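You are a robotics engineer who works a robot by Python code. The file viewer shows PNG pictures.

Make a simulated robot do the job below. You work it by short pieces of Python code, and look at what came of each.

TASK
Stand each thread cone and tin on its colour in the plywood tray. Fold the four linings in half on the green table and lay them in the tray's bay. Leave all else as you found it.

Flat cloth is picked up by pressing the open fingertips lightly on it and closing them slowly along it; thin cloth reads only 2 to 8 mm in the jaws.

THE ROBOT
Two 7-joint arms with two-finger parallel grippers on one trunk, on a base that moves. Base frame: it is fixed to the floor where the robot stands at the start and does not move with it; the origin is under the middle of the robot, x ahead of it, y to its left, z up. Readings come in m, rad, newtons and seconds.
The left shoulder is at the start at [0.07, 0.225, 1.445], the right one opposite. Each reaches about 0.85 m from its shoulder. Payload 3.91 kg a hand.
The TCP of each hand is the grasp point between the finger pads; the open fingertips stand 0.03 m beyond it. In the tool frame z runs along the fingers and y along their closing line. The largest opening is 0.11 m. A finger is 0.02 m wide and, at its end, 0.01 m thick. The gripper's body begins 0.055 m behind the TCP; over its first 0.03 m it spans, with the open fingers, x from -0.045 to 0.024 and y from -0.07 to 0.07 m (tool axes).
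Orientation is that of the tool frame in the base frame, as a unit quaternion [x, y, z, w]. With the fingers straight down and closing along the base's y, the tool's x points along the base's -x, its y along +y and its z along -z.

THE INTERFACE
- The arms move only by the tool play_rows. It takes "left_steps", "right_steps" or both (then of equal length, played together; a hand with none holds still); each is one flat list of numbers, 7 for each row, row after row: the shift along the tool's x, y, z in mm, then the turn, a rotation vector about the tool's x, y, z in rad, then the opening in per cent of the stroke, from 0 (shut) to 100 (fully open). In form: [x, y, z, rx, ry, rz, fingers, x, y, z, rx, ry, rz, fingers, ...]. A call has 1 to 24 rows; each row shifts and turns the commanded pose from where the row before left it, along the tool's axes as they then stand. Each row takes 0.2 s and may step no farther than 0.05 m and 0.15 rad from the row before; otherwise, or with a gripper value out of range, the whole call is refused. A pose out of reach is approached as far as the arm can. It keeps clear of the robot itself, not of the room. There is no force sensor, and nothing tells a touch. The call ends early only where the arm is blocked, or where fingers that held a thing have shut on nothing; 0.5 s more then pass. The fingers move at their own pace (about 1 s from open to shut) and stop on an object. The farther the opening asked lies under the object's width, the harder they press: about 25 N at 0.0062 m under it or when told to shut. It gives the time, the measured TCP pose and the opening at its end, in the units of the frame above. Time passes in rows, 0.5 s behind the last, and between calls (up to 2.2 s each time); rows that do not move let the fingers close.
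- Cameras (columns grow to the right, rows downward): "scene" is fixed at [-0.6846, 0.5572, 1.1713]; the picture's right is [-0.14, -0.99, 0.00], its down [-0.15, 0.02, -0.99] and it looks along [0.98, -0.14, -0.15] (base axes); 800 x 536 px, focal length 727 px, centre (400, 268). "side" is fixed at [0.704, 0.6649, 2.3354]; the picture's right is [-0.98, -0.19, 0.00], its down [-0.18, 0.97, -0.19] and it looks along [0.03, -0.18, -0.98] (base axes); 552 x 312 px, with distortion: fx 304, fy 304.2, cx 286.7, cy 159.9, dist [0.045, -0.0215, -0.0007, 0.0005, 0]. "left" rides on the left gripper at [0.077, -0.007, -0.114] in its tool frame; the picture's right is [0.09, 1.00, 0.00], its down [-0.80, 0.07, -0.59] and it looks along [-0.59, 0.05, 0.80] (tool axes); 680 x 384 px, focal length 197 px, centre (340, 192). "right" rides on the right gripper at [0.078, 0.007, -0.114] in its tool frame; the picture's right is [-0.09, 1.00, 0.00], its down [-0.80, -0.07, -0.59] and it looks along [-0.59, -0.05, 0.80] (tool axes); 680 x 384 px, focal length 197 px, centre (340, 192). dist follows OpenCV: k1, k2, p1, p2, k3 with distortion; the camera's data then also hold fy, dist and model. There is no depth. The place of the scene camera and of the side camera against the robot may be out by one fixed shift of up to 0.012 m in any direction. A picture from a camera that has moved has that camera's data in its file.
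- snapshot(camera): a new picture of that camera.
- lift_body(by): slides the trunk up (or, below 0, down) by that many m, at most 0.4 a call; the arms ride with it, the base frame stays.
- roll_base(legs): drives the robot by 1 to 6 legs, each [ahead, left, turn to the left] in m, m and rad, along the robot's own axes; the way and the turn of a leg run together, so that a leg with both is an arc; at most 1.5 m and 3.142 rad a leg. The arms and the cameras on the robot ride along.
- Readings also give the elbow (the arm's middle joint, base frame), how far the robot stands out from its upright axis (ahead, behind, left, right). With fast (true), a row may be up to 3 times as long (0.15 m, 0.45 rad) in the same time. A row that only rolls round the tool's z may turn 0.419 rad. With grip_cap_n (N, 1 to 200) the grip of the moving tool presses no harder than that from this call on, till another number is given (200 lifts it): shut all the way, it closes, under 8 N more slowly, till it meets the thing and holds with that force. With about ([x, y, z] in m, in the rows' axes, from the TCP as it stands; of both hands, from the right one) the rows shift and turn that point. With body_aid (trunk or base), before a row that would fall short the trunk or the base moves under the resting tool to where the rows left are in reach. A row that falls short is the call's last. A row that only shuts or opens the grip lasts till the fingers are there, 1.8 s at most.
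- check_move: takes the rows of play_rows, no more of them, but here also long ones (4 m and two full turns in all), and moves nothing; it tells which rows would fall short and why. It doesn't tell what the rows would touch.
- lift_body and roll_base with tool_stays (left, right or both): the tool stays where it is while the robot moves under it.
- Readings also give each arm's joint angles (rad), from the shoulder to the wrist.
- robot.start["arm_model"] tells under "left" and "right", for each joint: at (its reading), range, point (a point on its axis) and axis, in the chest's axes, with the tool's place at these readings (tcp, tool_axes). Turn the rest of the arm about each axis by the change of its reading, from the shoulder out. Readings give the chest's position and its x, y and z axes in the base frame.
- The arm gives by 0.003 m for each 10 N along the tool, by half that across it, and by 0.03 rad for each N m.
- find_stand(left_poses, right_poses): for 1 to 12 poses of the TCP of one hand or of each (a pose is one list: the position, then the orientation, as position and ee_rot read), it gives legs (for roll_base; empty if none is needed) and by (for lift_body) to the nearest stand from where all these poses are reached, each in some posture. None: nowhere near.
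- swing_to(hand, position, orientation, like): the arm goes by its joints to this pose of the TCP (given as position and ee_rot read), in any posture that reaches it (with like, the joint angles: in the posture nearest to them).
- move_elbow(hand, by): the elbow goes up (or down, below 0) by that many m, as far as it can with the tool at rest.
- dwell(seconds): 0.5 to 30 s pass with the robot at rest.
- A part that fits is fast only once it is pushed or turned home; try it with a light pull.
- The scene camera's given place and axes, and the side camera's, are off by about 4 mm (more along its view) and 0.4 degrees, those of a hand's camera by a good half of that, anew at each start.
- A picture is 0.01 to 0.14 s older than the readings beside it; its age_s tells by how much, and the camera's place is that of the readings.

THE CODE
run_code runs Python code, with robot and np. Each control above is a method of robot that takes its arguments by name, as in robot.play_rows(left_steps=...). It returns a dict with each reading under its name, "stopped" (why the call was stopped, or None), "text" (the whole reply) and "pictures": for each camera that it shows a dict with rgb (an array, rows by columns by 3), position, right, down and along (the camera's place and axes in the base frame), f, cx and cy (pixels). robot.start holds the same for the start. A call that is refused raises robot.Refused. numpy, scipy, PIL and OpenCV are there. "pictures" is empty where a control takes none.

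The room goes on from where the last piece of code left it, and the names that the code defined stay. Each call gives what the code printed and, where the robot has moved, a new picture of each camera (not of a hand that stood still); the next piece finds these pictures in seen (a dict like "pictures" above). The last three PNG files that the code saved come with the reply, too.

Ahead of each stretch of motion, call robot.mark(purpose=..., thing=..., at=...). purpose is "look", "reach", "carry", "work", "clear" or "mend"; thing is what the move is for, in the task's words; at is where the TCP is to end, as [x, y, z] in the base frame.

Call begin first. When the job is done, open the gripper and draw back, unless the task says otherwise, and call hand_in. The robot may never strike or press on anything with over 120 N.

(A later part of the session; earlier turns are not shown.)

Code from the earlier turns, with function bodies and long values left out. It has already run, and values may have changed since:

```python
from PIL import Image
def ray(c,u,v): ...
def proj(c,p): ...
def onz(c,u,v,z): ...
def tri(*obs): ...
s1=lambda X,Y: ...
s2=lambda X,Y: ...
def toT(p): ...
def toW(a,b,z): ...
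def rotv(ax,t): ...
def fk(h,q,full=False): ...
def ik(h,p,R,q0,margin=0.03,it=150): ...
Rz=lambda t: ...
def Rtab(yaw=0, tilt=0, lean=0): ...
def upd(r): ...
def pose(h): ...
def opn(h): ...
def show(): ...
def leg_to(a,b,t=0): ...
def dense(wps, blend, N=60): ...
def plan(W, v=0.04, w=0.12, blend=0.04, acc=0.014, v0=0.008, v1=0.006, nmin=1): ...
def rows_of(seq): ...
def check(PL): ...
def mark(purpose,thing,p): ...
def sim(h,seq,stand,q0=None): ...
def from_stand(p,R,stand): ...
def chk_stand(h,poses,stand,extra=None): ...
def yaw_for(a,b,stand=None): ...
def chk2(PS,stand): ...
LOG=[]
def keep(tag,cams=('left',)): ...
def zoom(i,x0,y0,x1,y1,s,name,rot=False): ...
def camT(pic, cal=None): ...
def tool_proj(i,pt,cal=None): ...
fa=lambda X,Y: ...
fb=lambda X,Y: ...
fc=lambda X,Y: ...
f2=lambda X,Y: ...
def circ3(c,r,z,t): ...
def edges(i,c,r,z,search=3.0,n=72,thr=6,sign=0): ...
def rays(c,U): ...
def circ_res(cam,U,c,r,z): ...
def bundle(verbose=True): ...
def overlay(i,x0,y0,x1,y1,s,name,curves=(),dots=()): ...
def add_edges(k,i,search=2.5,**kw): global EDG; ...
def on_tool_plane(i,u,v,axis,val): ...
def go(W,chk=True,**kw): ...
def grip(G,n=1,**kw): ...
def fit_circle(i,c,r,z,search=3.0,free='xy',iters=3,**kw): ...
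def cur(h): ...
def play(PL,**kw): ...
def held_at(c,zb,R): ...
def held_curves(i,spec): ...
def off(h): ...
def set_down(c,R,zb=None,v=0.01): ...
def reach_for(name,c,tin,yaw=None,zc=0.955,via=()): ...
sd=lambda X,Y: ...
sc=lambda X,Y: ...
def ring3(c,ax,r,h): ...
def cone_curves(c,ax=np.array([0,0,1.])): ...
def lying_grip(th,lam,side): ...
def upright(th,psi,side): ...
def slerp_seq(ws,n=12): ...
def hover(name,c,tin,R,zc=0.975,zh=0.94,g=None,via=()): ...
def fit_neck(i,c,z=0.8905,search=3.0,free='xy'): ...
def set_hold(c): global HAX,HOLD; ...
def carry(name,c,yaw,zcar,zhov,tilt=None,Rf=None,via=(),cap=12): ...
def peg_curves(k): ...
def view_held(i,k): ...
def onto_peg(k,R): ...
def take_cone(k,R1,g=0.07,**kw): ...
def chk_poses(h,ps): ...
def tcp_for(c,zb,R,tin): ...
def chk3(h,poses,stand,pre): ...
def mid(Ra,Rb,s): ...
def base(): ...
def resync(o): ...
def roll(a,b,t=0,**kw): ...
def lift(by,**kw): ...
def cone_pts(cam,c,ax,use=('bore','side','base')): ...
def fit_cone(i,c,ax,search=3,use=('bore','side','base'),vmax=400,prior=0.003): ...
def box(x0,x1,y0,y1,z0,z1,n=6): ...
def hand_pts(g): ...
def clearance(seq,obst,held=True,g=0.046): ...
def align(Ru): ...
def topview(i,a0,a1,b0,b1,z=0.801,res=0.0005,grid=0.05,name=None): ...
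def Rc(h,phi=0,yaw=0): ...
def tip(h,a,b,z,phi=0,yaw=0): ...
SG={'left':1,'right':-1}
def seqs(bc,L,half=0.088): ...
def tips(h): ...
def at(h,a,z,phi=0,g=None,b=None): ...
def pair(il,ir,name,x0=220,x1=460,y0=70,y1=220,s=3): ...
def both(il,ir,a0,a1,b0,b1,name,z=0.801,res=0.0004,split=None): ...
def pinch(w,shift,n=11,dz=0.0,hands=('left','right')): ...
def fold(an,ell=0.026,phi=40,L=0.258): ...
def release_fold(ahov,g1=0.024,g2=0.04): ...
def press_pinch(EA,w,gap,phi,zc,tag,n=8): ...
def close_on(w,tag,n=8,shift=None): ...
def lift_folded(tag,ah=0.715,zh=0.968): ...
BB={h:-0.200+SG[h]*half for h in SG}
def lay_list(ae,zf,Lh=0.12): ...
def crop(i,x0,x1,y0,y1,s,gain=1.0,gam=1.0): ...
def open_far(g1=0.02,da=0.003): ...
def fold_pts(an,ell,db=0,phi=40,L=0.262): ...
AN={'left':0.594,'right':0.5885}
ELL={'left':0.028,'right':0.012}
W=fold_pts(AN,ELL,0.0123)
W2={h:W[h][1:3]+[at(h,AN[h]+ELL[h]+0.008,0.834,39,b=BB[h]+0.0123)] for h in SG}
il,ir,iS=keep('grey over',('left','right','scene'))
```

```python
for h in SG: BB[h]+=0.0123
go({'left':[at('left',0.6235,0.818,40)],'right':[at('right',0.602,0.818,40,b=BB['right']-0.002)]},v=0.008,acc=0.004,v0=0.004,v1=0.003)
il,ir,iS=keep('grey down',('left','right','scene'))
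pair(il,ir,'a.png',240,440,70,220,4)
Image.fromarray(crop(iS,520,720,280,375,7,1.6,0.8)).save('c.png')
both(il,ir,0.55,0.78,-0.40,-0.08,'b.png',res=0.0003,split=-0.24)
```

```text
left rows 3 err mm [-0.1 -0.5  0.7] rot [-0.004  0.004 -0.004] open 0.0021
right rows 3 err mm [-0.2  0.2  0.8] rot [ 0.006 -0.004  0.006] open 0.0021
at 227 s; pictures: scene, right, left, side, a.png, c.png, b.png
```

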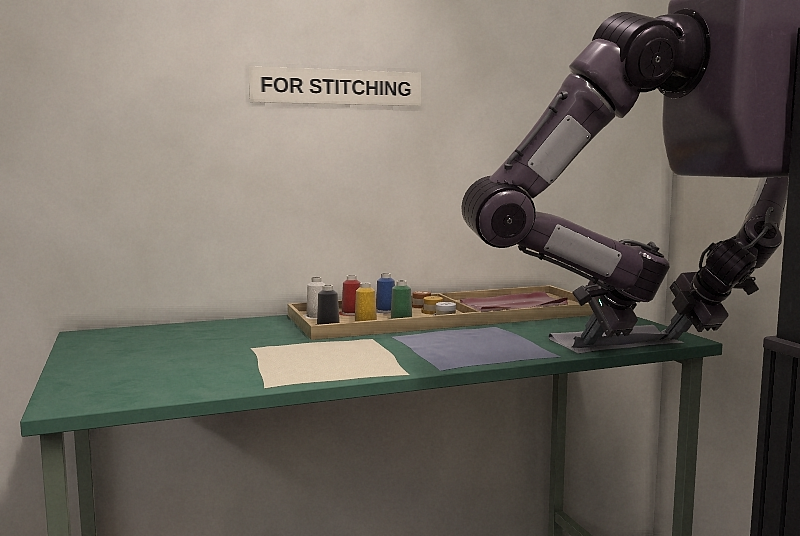

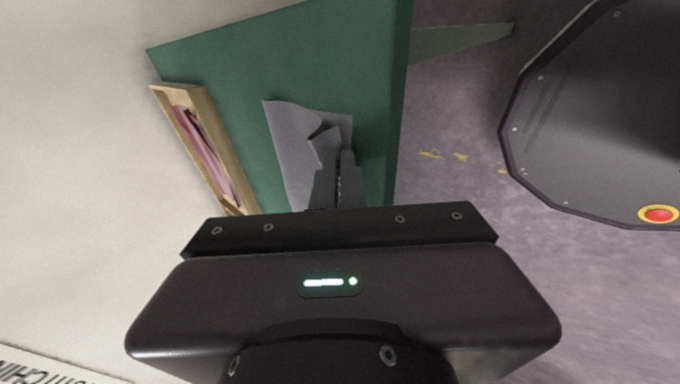

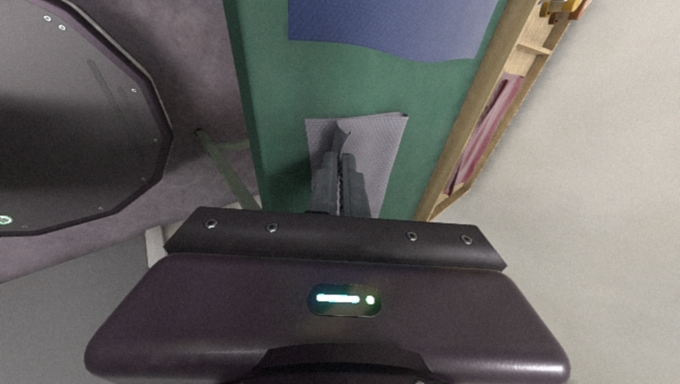

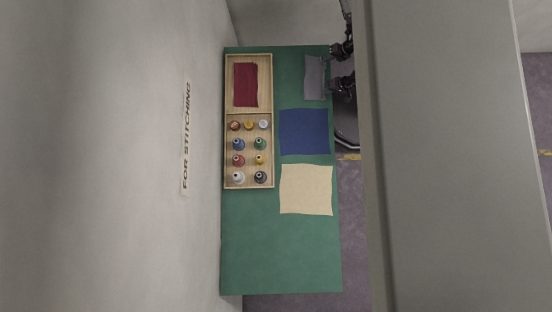

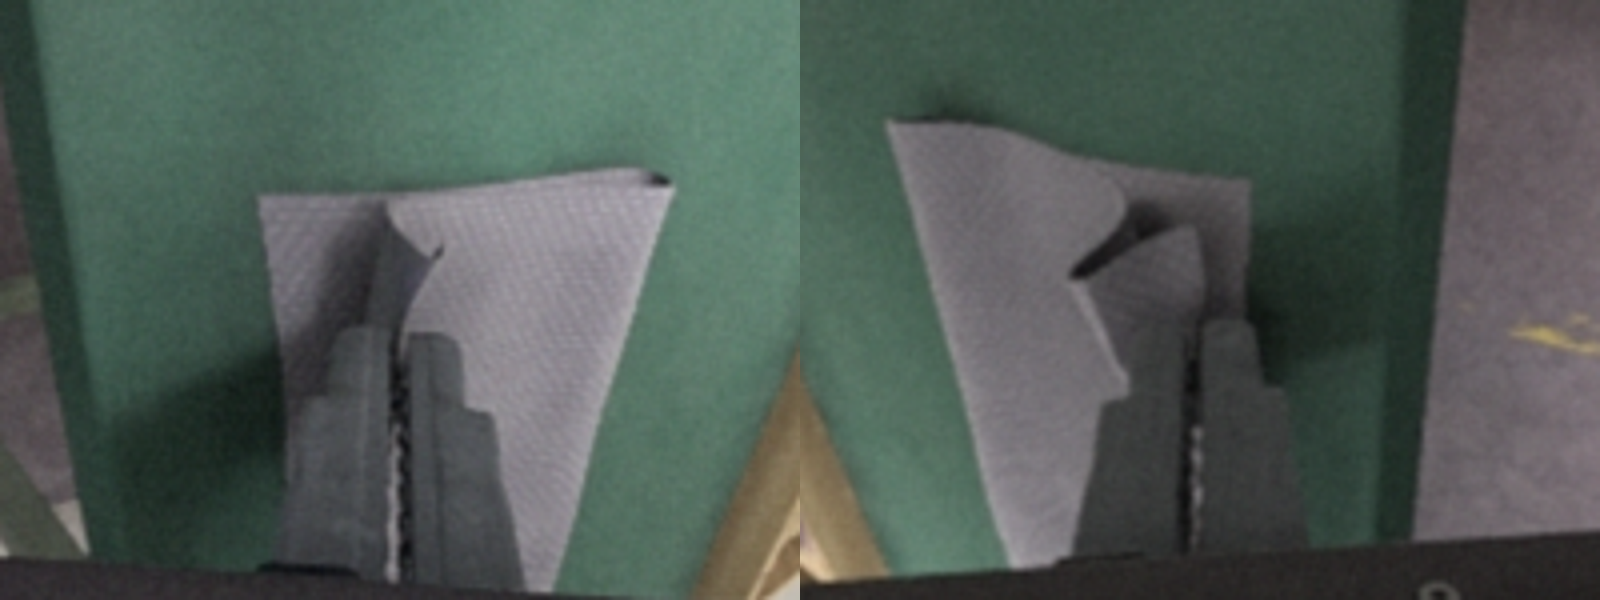

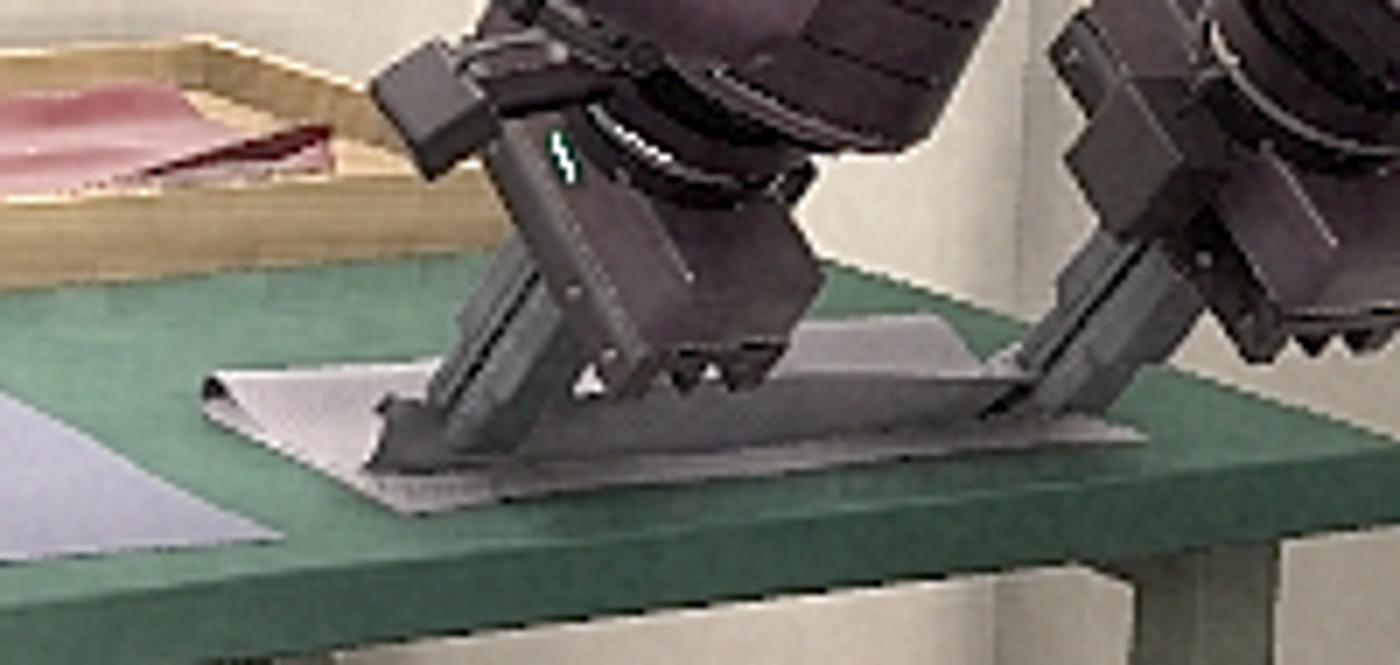

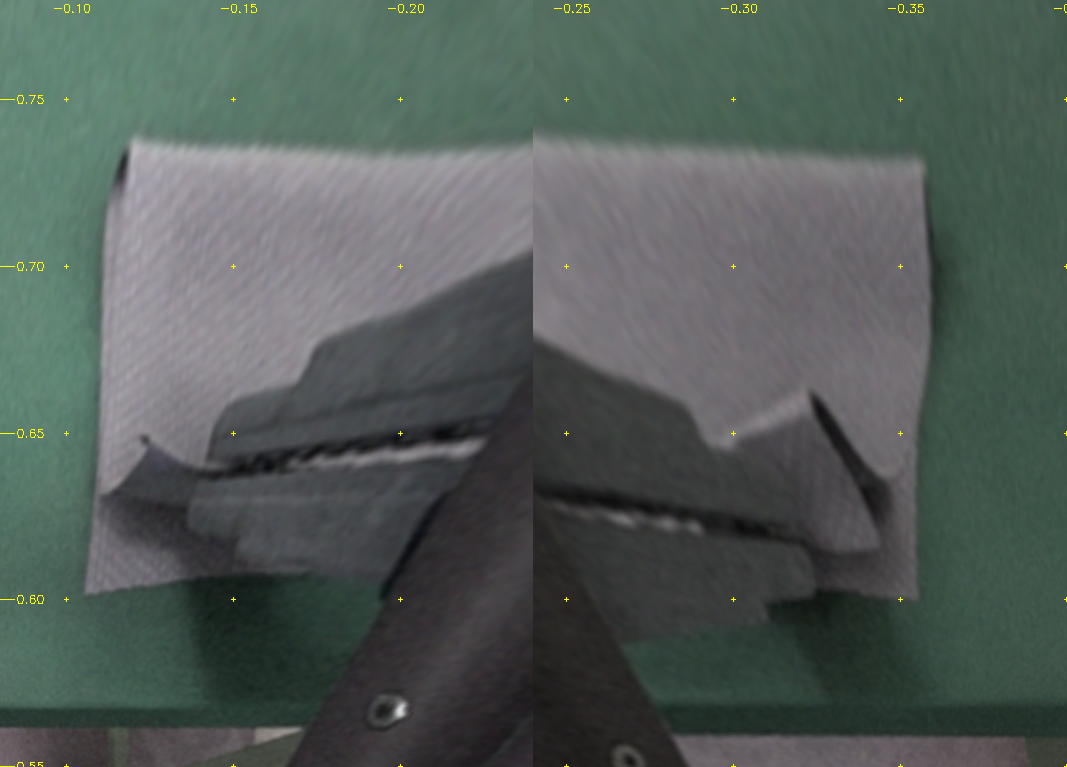

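```python
go({'left':[at('left',0.6215,0.818,40)],'right':[at('right',0.587,0.819,40,b=BB['right']-0.003)]},v=0.007,acc=0.004,v0=0.004,v1=0.003)
il,ir,iS=keep('grey pulled',('left','right','scene'))
pair(il,ir,'a.png',240,440,70,220,4)
Image.fromarray(crop(iS,520,720,280,375,7,1.6,0.8)).save('c.png')
both(il,ir,0.55,0.78,-0.40,-0.08,'b.png',res=0.0003,split=-0.24)
show()
```

```text
left rows 3 err mm [-0.4 -1.1  0.6] rot [-0.006  0.004 -0.008] open 0.0021
right rows 3 err mm [0.9 0.1 1. ] rot [ 0.    -0.     0.007] open 0.0019
left [ 0.6014 -0.1387  0.8415] z [ 0.6397 -0.0097 -0.7686] y [ 0.7686 -0.0021  0.6397] open 0.0021 q [ 0.32  0.7  -1.71  1.96  1.1  -1.04 -0.92] elb [0.4194 0.1665 1.094 ]
right [ 0.5684 -0.3241  0.8426] z [ 0.643   0.0046 -0.7659] y [-0.7658 -0.005  -0.643 ] open 0.0019 q [ 1.16  0.4  -2.56  2.05  0.44 -1.44  0.44] elb [ 0.5934 -0.5696  1.198 ]
base [ 0.278  -0.2353 -0.0041] chest z 1.3251 stopped None t 227.6
at 228 s; pictures: scene, right, side, a.png, c.png, b.png
```

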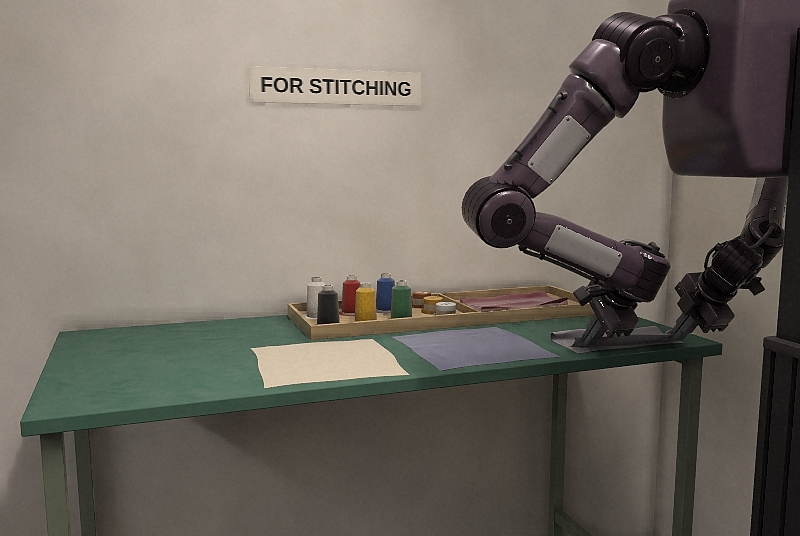

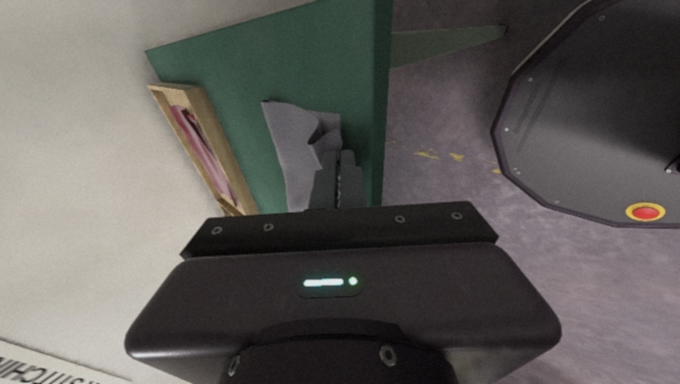

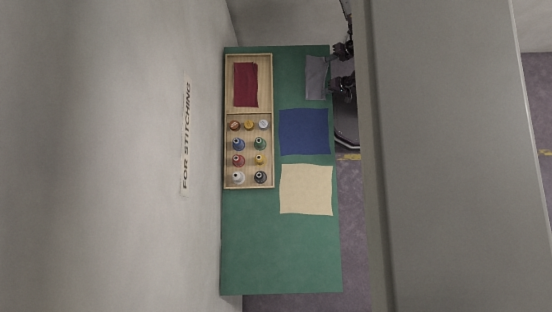

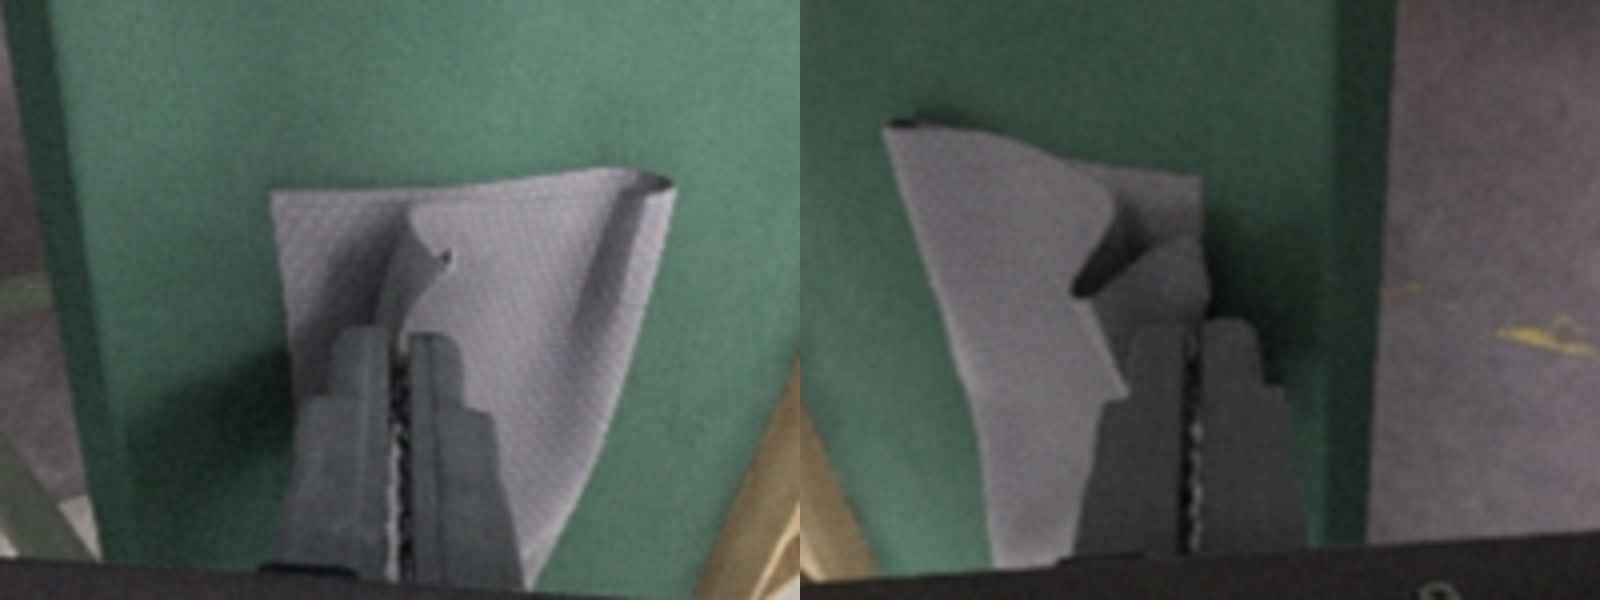

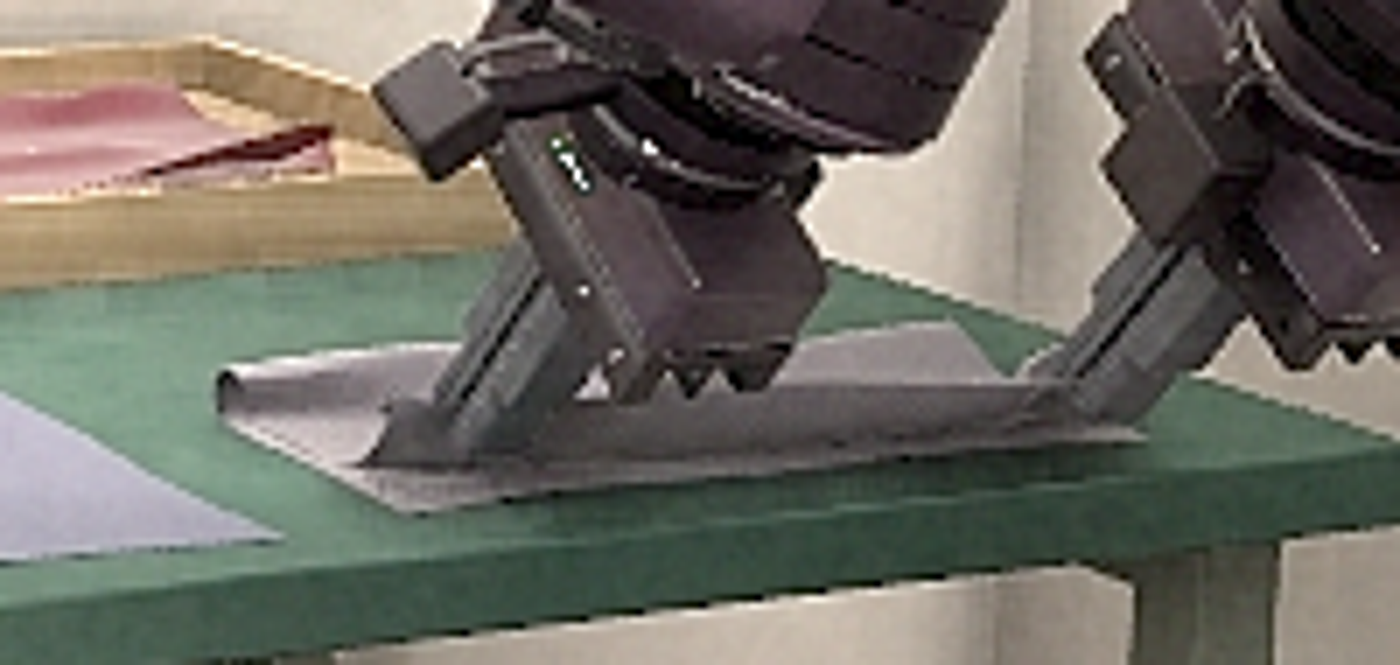

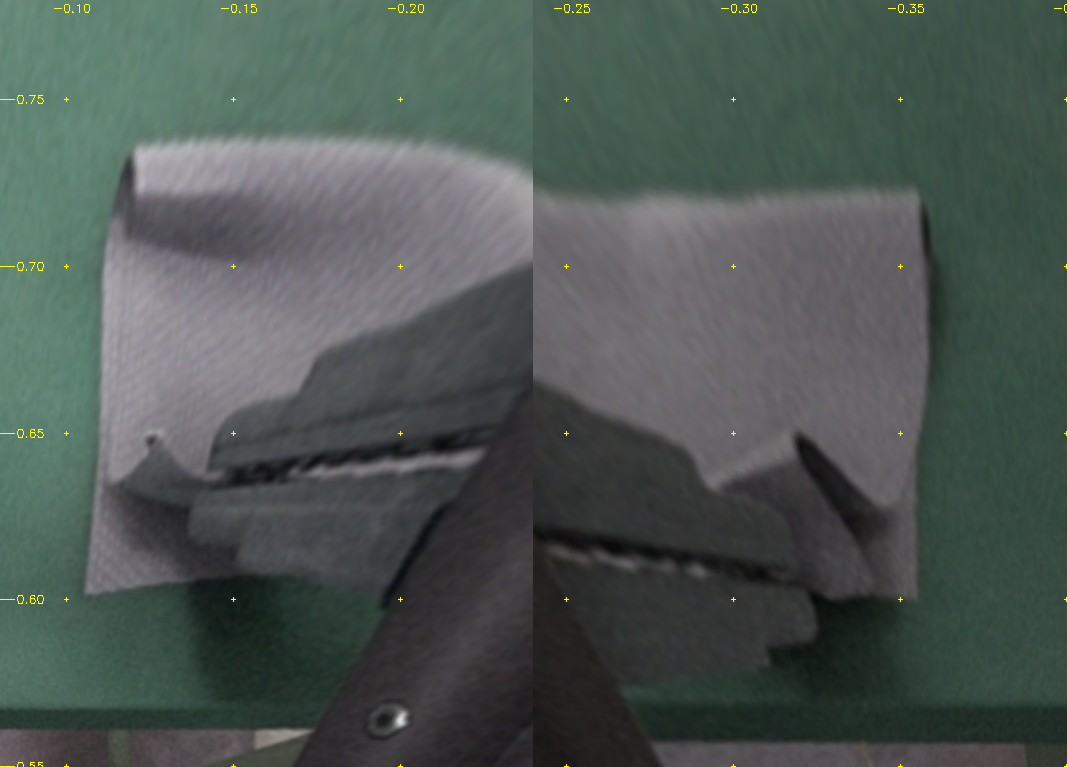

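```python
go({'left':[at('left',0.625,0.818,40)],'right':[at('right',0.604,0.817,40,b=BB['right']-0.003)]},v=0.007,acc=0.004,v0=0.004,v1=0.003)
il,ir,iS=keep('grey eased',('left','right','scene'))
both(il,ir,0.55,0.78,-0.40,-0.08,'b.png',res=0.0003,split=-0.24)
mark('clear','grey lining',tip('left',0.715,BB['left'],0.845,-1.5)[0])
PL={}
for h in SG:
    p,R,_=cur(h);PL[h]=[(p,R,0),(p,R,0.024),(p+[0,0,.002],R,0.024),(p+[-.001,0,.004],R,0.024)]
play(PL)
il,ir,iS=keep('grey opened',('left','right','scene'))
pair(il,ir,'a.png',240,440,70,220,4)
Image.fromarray(crop(iS,520,720,280,375,7,1.6,0.8)).save('c.png')
```

```text
left rows 3 err mm [-0.2 -0.4  0.3] rot [-0.004  0.004 -0.004] open 0.0021
right rows 3 err mm [0.1 0.  0.7] rot [-0.002  0.003  0.004] open 0.0019
left rows 3 err mm [-0.2 -1.1  0.3] rot [ 0.003  0.002 -0.005] open 0.0241
right rows 3 err mm [0.3 0.2 0.6] rot [-0.002  0.003  0.004] open 0.0239
at 231 s; pictures: scene, right, left, side, b.png, a.png, c.png
```

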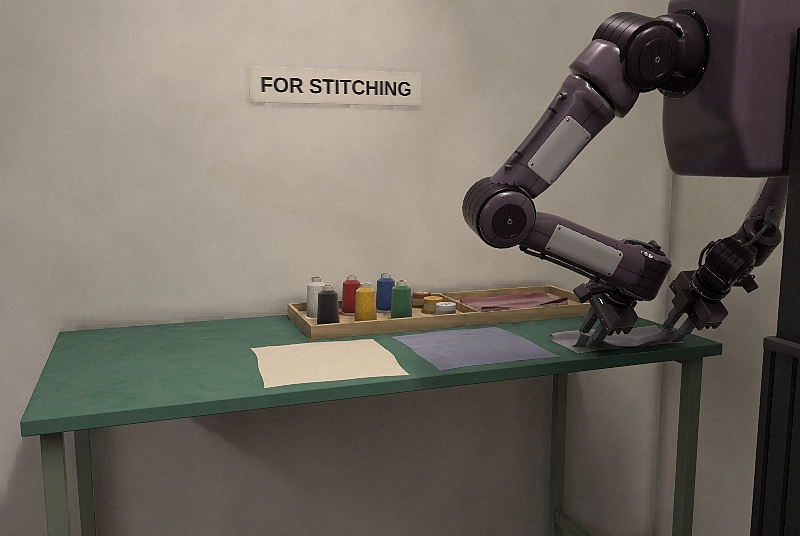

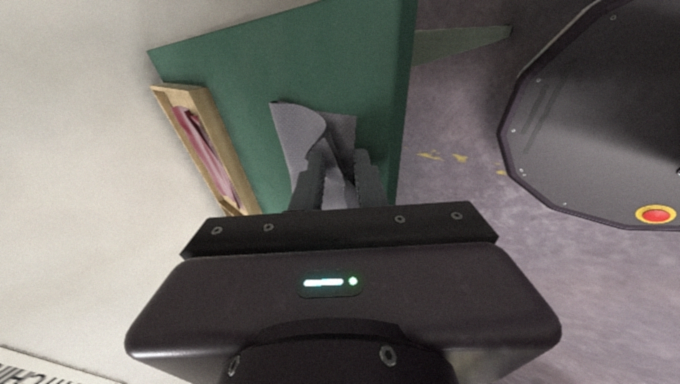

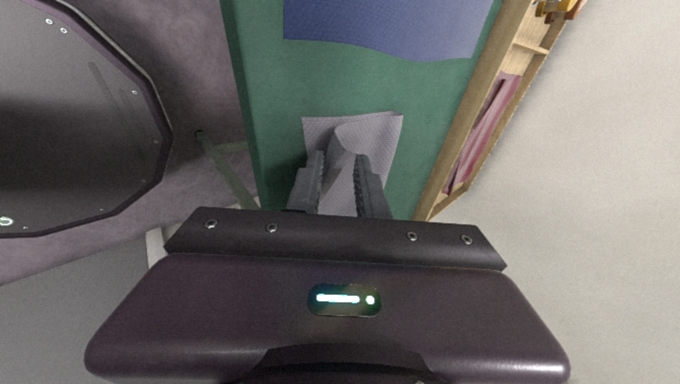

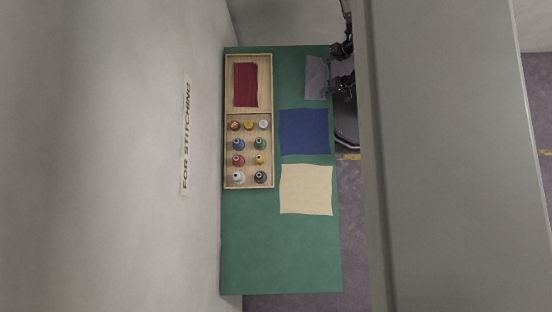

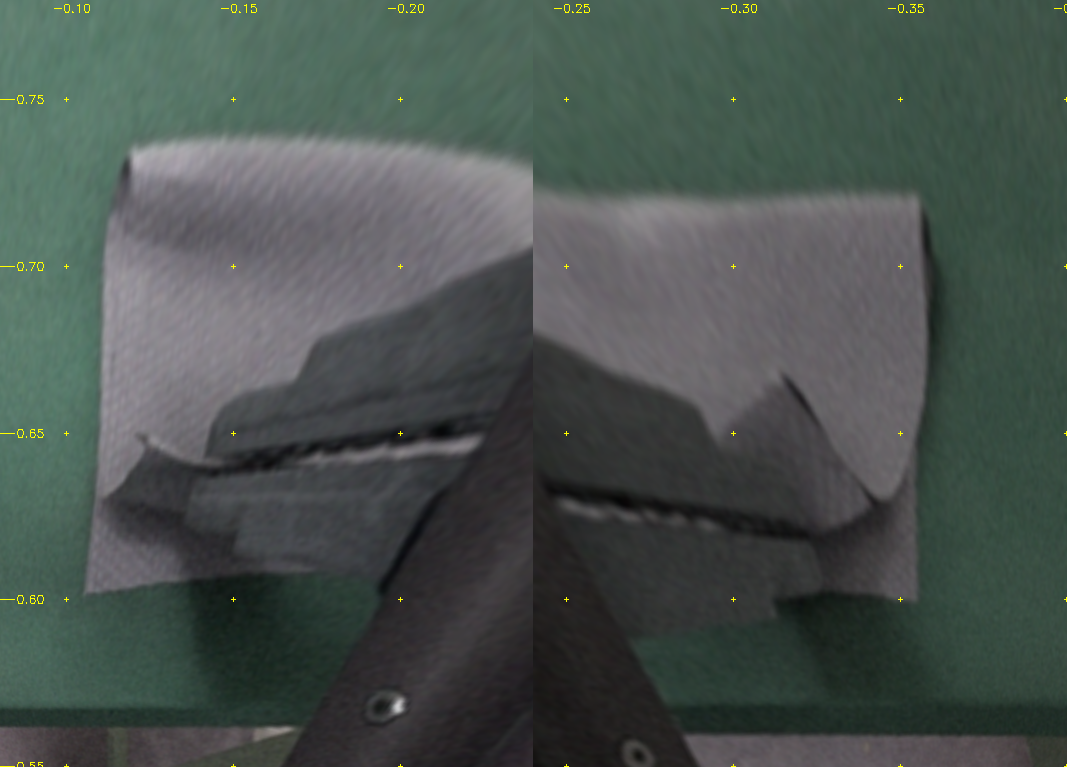

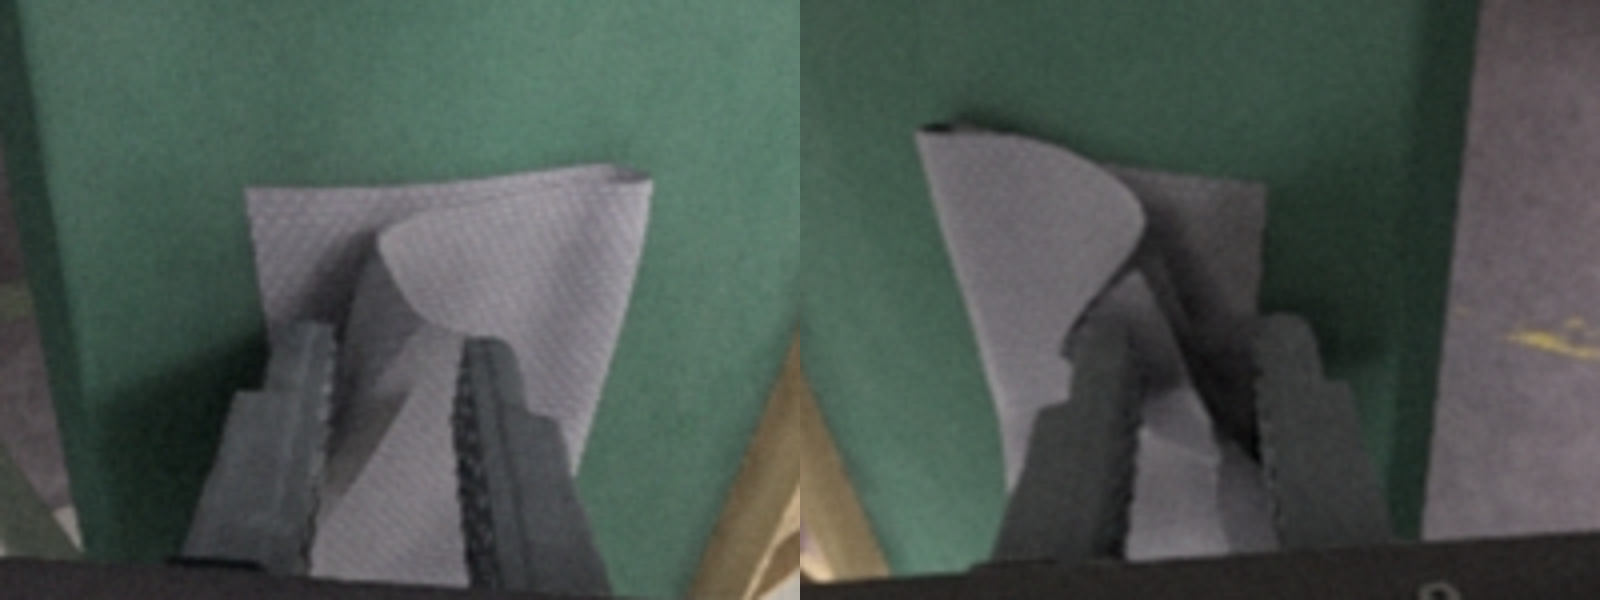

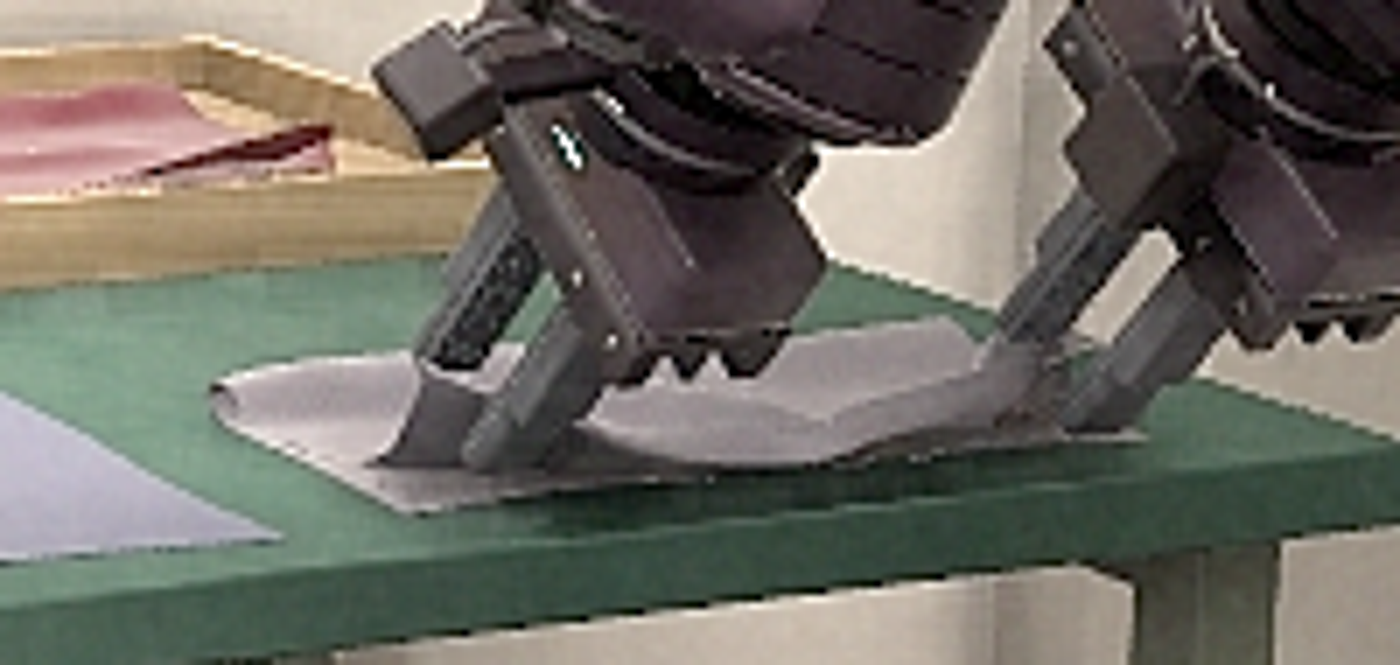

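```python
cl,cr,cs=camT(LOG[il]),camT(LOG[ir]),camT(LOG[iS])
print('left corner',tri((cl,356,154),(cs,580.7,333.1)))
print('left root',tri((cl,335,130),(cs,572.9,346.4)))
print('right nose',onz(cr,326,125,0.808))
print('right ridge',tri((cr,306,158),(cs,520+990/7,280+352/7)))
for h in SG: print(h,tips(h))
Image.fromarray(crop(ir,280,390,100,212,10,1.9,0.9)).save('a.png')
Image.fromarray(crop(il,290,400,100,212,10,1.6,0.9)).save('b.png')
Image.fromarray(crop(iS,630,700,310,355,20,1.9,0.9)).save('c.png')
```

```text
left corner (array([ 0.6285, -0.1273,  0.8341]), [0.0007, 0.0007])
left root (array([ 0.6302, -0.1151,  0.8074]), [0.0021, 0.0021])
right nose [ 0.6281 -0.3463  0.808 ]
right ridge (array([ 0.6338, -0.3235,  0.8267]), [0.0048, 0.0048])
left [ 0.6234 -0.1388  0.8222]
right [ 0.6031 -0.324   0.8212]
at 231 s; pictures: a.png, b.png, c.png
```

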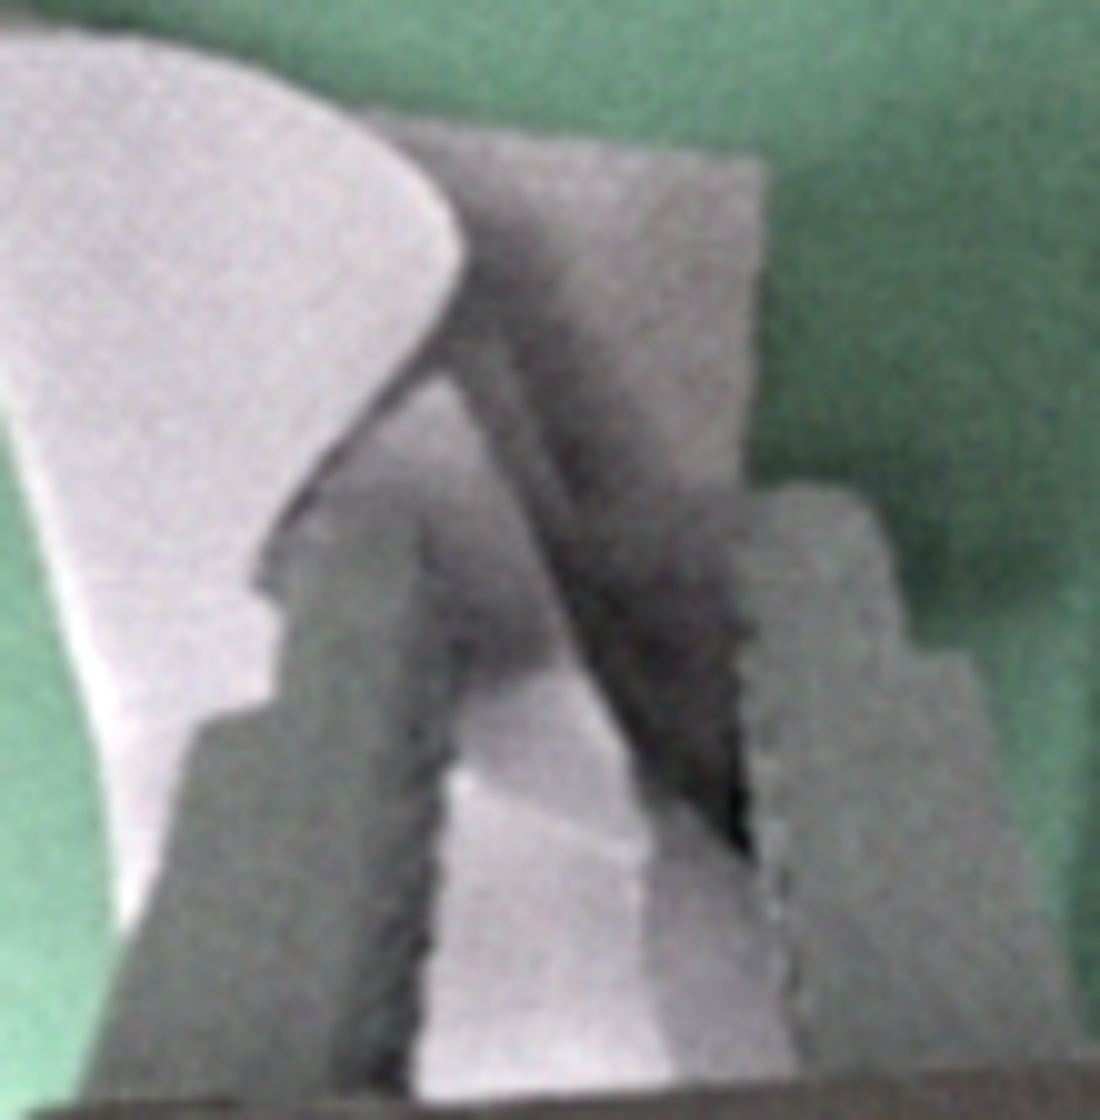

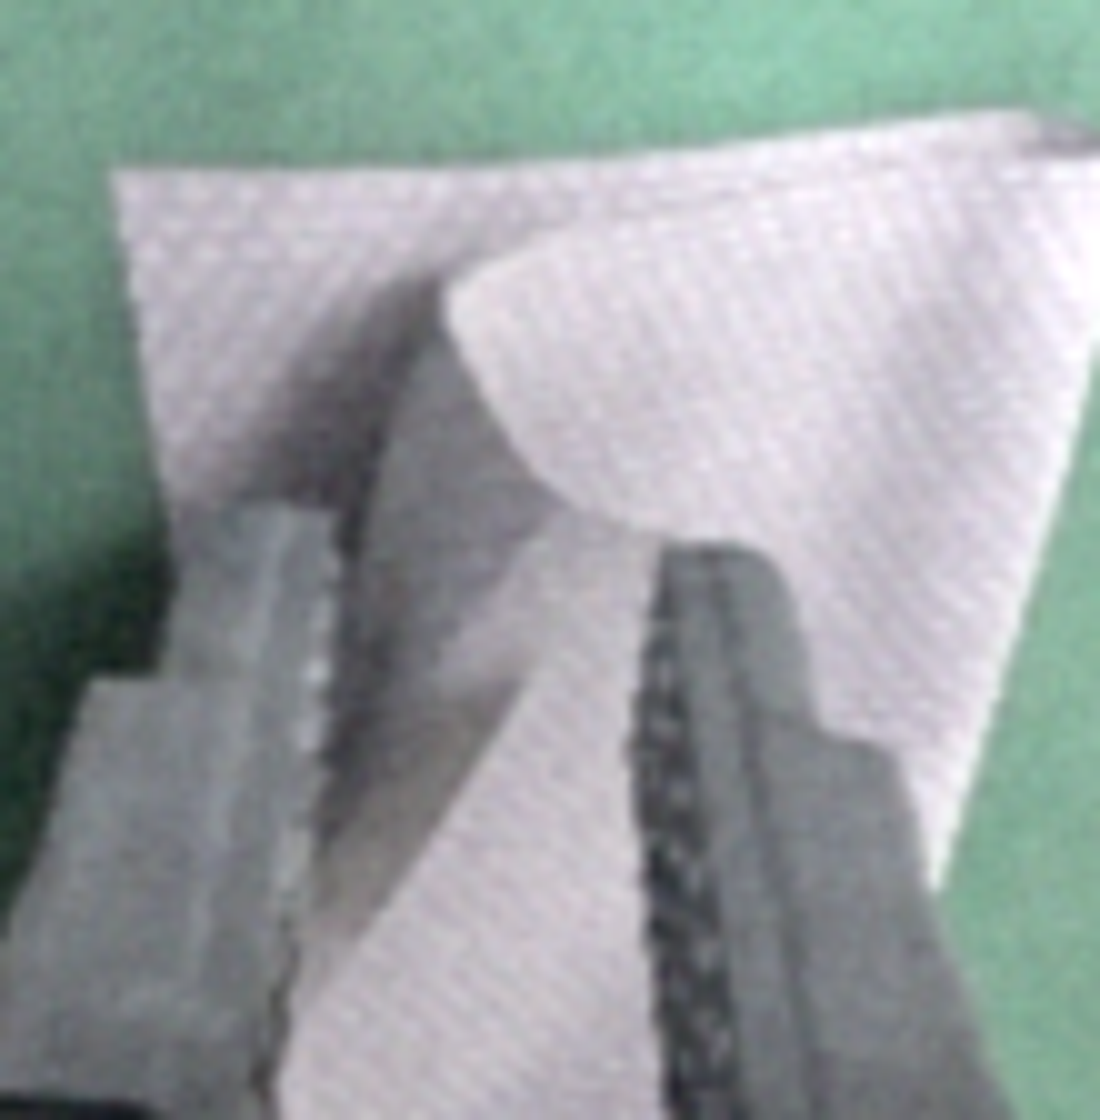

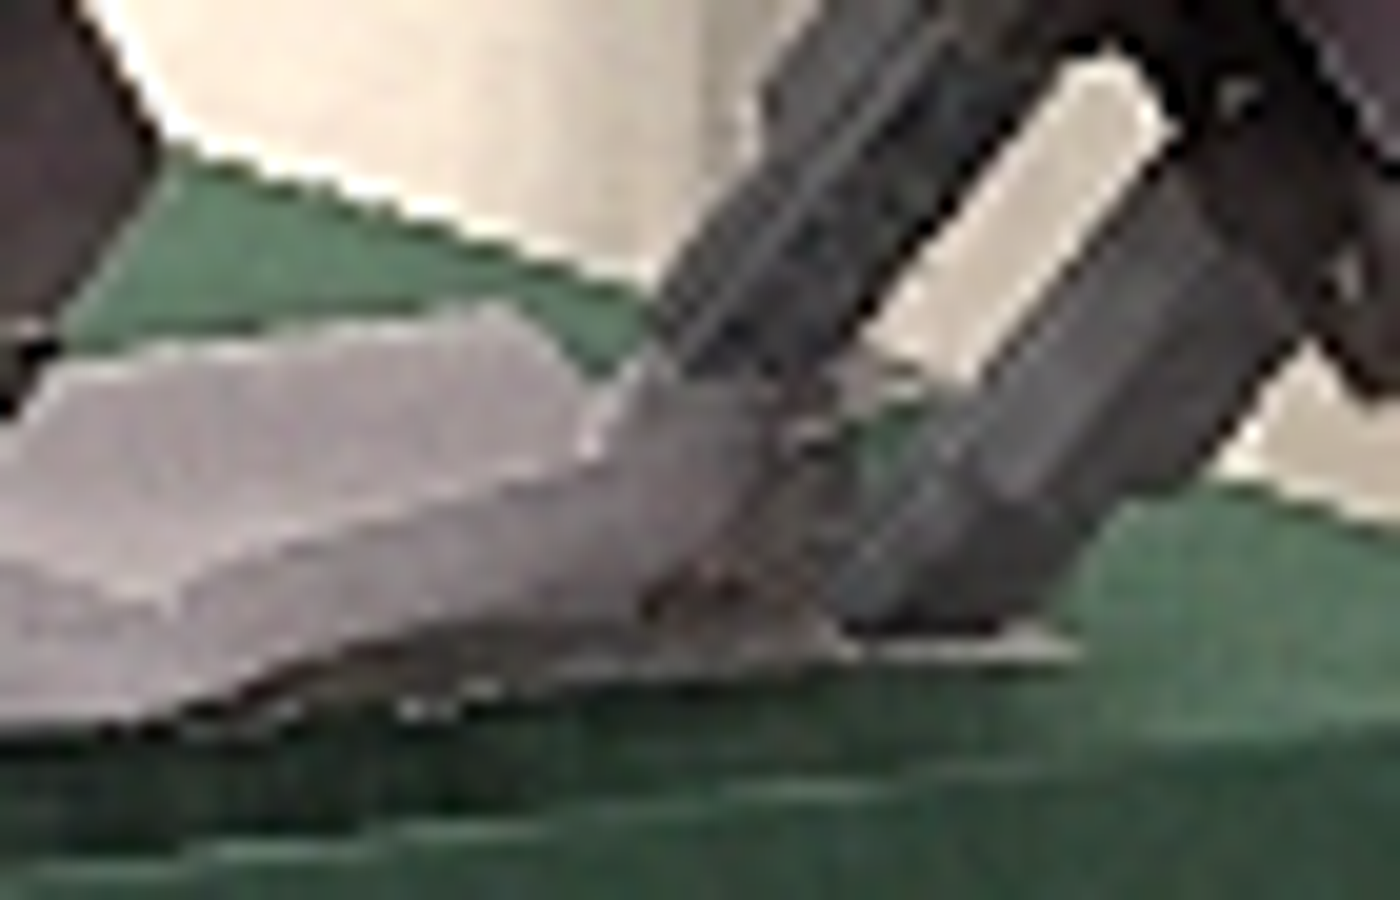

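```python
W={'left':[at('left',0.606,0.819,33,0.024),at('left',0.589,0.817,27,0.024)],
   'right':[at('right',0.590,0.820,35,0.024,b=BB['right']-0.005),at('right',0.577,0.819,30,0.024,b=BB['right']-0.008)]}
go(W,v=0.009,blend=0.01,acc=0.004,v0=0.004,v1=0.003,w=0.08)
il,ir,iS=keep('grey brushed',('left','right','scene'))
pair(il,ir,'a.png',240,440,70,220,4)
Image.fromarray(crop(iS,520,720,280,375,7,1.6,0.8)).save('c.png')
both(il,ir,0.55,0.78,-0.40,-0.08,'b.png',res=0.0003,split=-0.24)
show()
```

```text
left rows 14 err mm [ 0.  -1.1  0.2] rot [-0.002 -0.002  0.002] open 0.0241
right rows 14 err mm [ 0.6 -0.3  0.7] rot [-0.003  0.002  0.003] open 0.0239
left [ 0.575  -0.1388  0.8439] z [ 0.456 -0.001 -0.89 ] y [0.89   0.0025 0.456 ] open 0.0241 q [ 0.16  0.76 -1.44  2.08  0.69 -1.22 -0.75] elb [0.3859 0.1819 1.098 ]
right [ 0.5625 -0.3295  0.8453] z [ 0.4984 -0.0013 -0.867 ] y [-0.867  -0.0039 -0.4984] open 0.0239 q [ 0.84  0.74 -2.08  2.12  0.14 -1.31  0.22] elb [ 0.5102 -0.652   1.164 ]
base [ 0.2774 -0.2356 -0.0041] chest z 1.3251 stopped None t 234.5
at 234 s; pictures: scene, right, left, side, a.png, c.png, b.png
```

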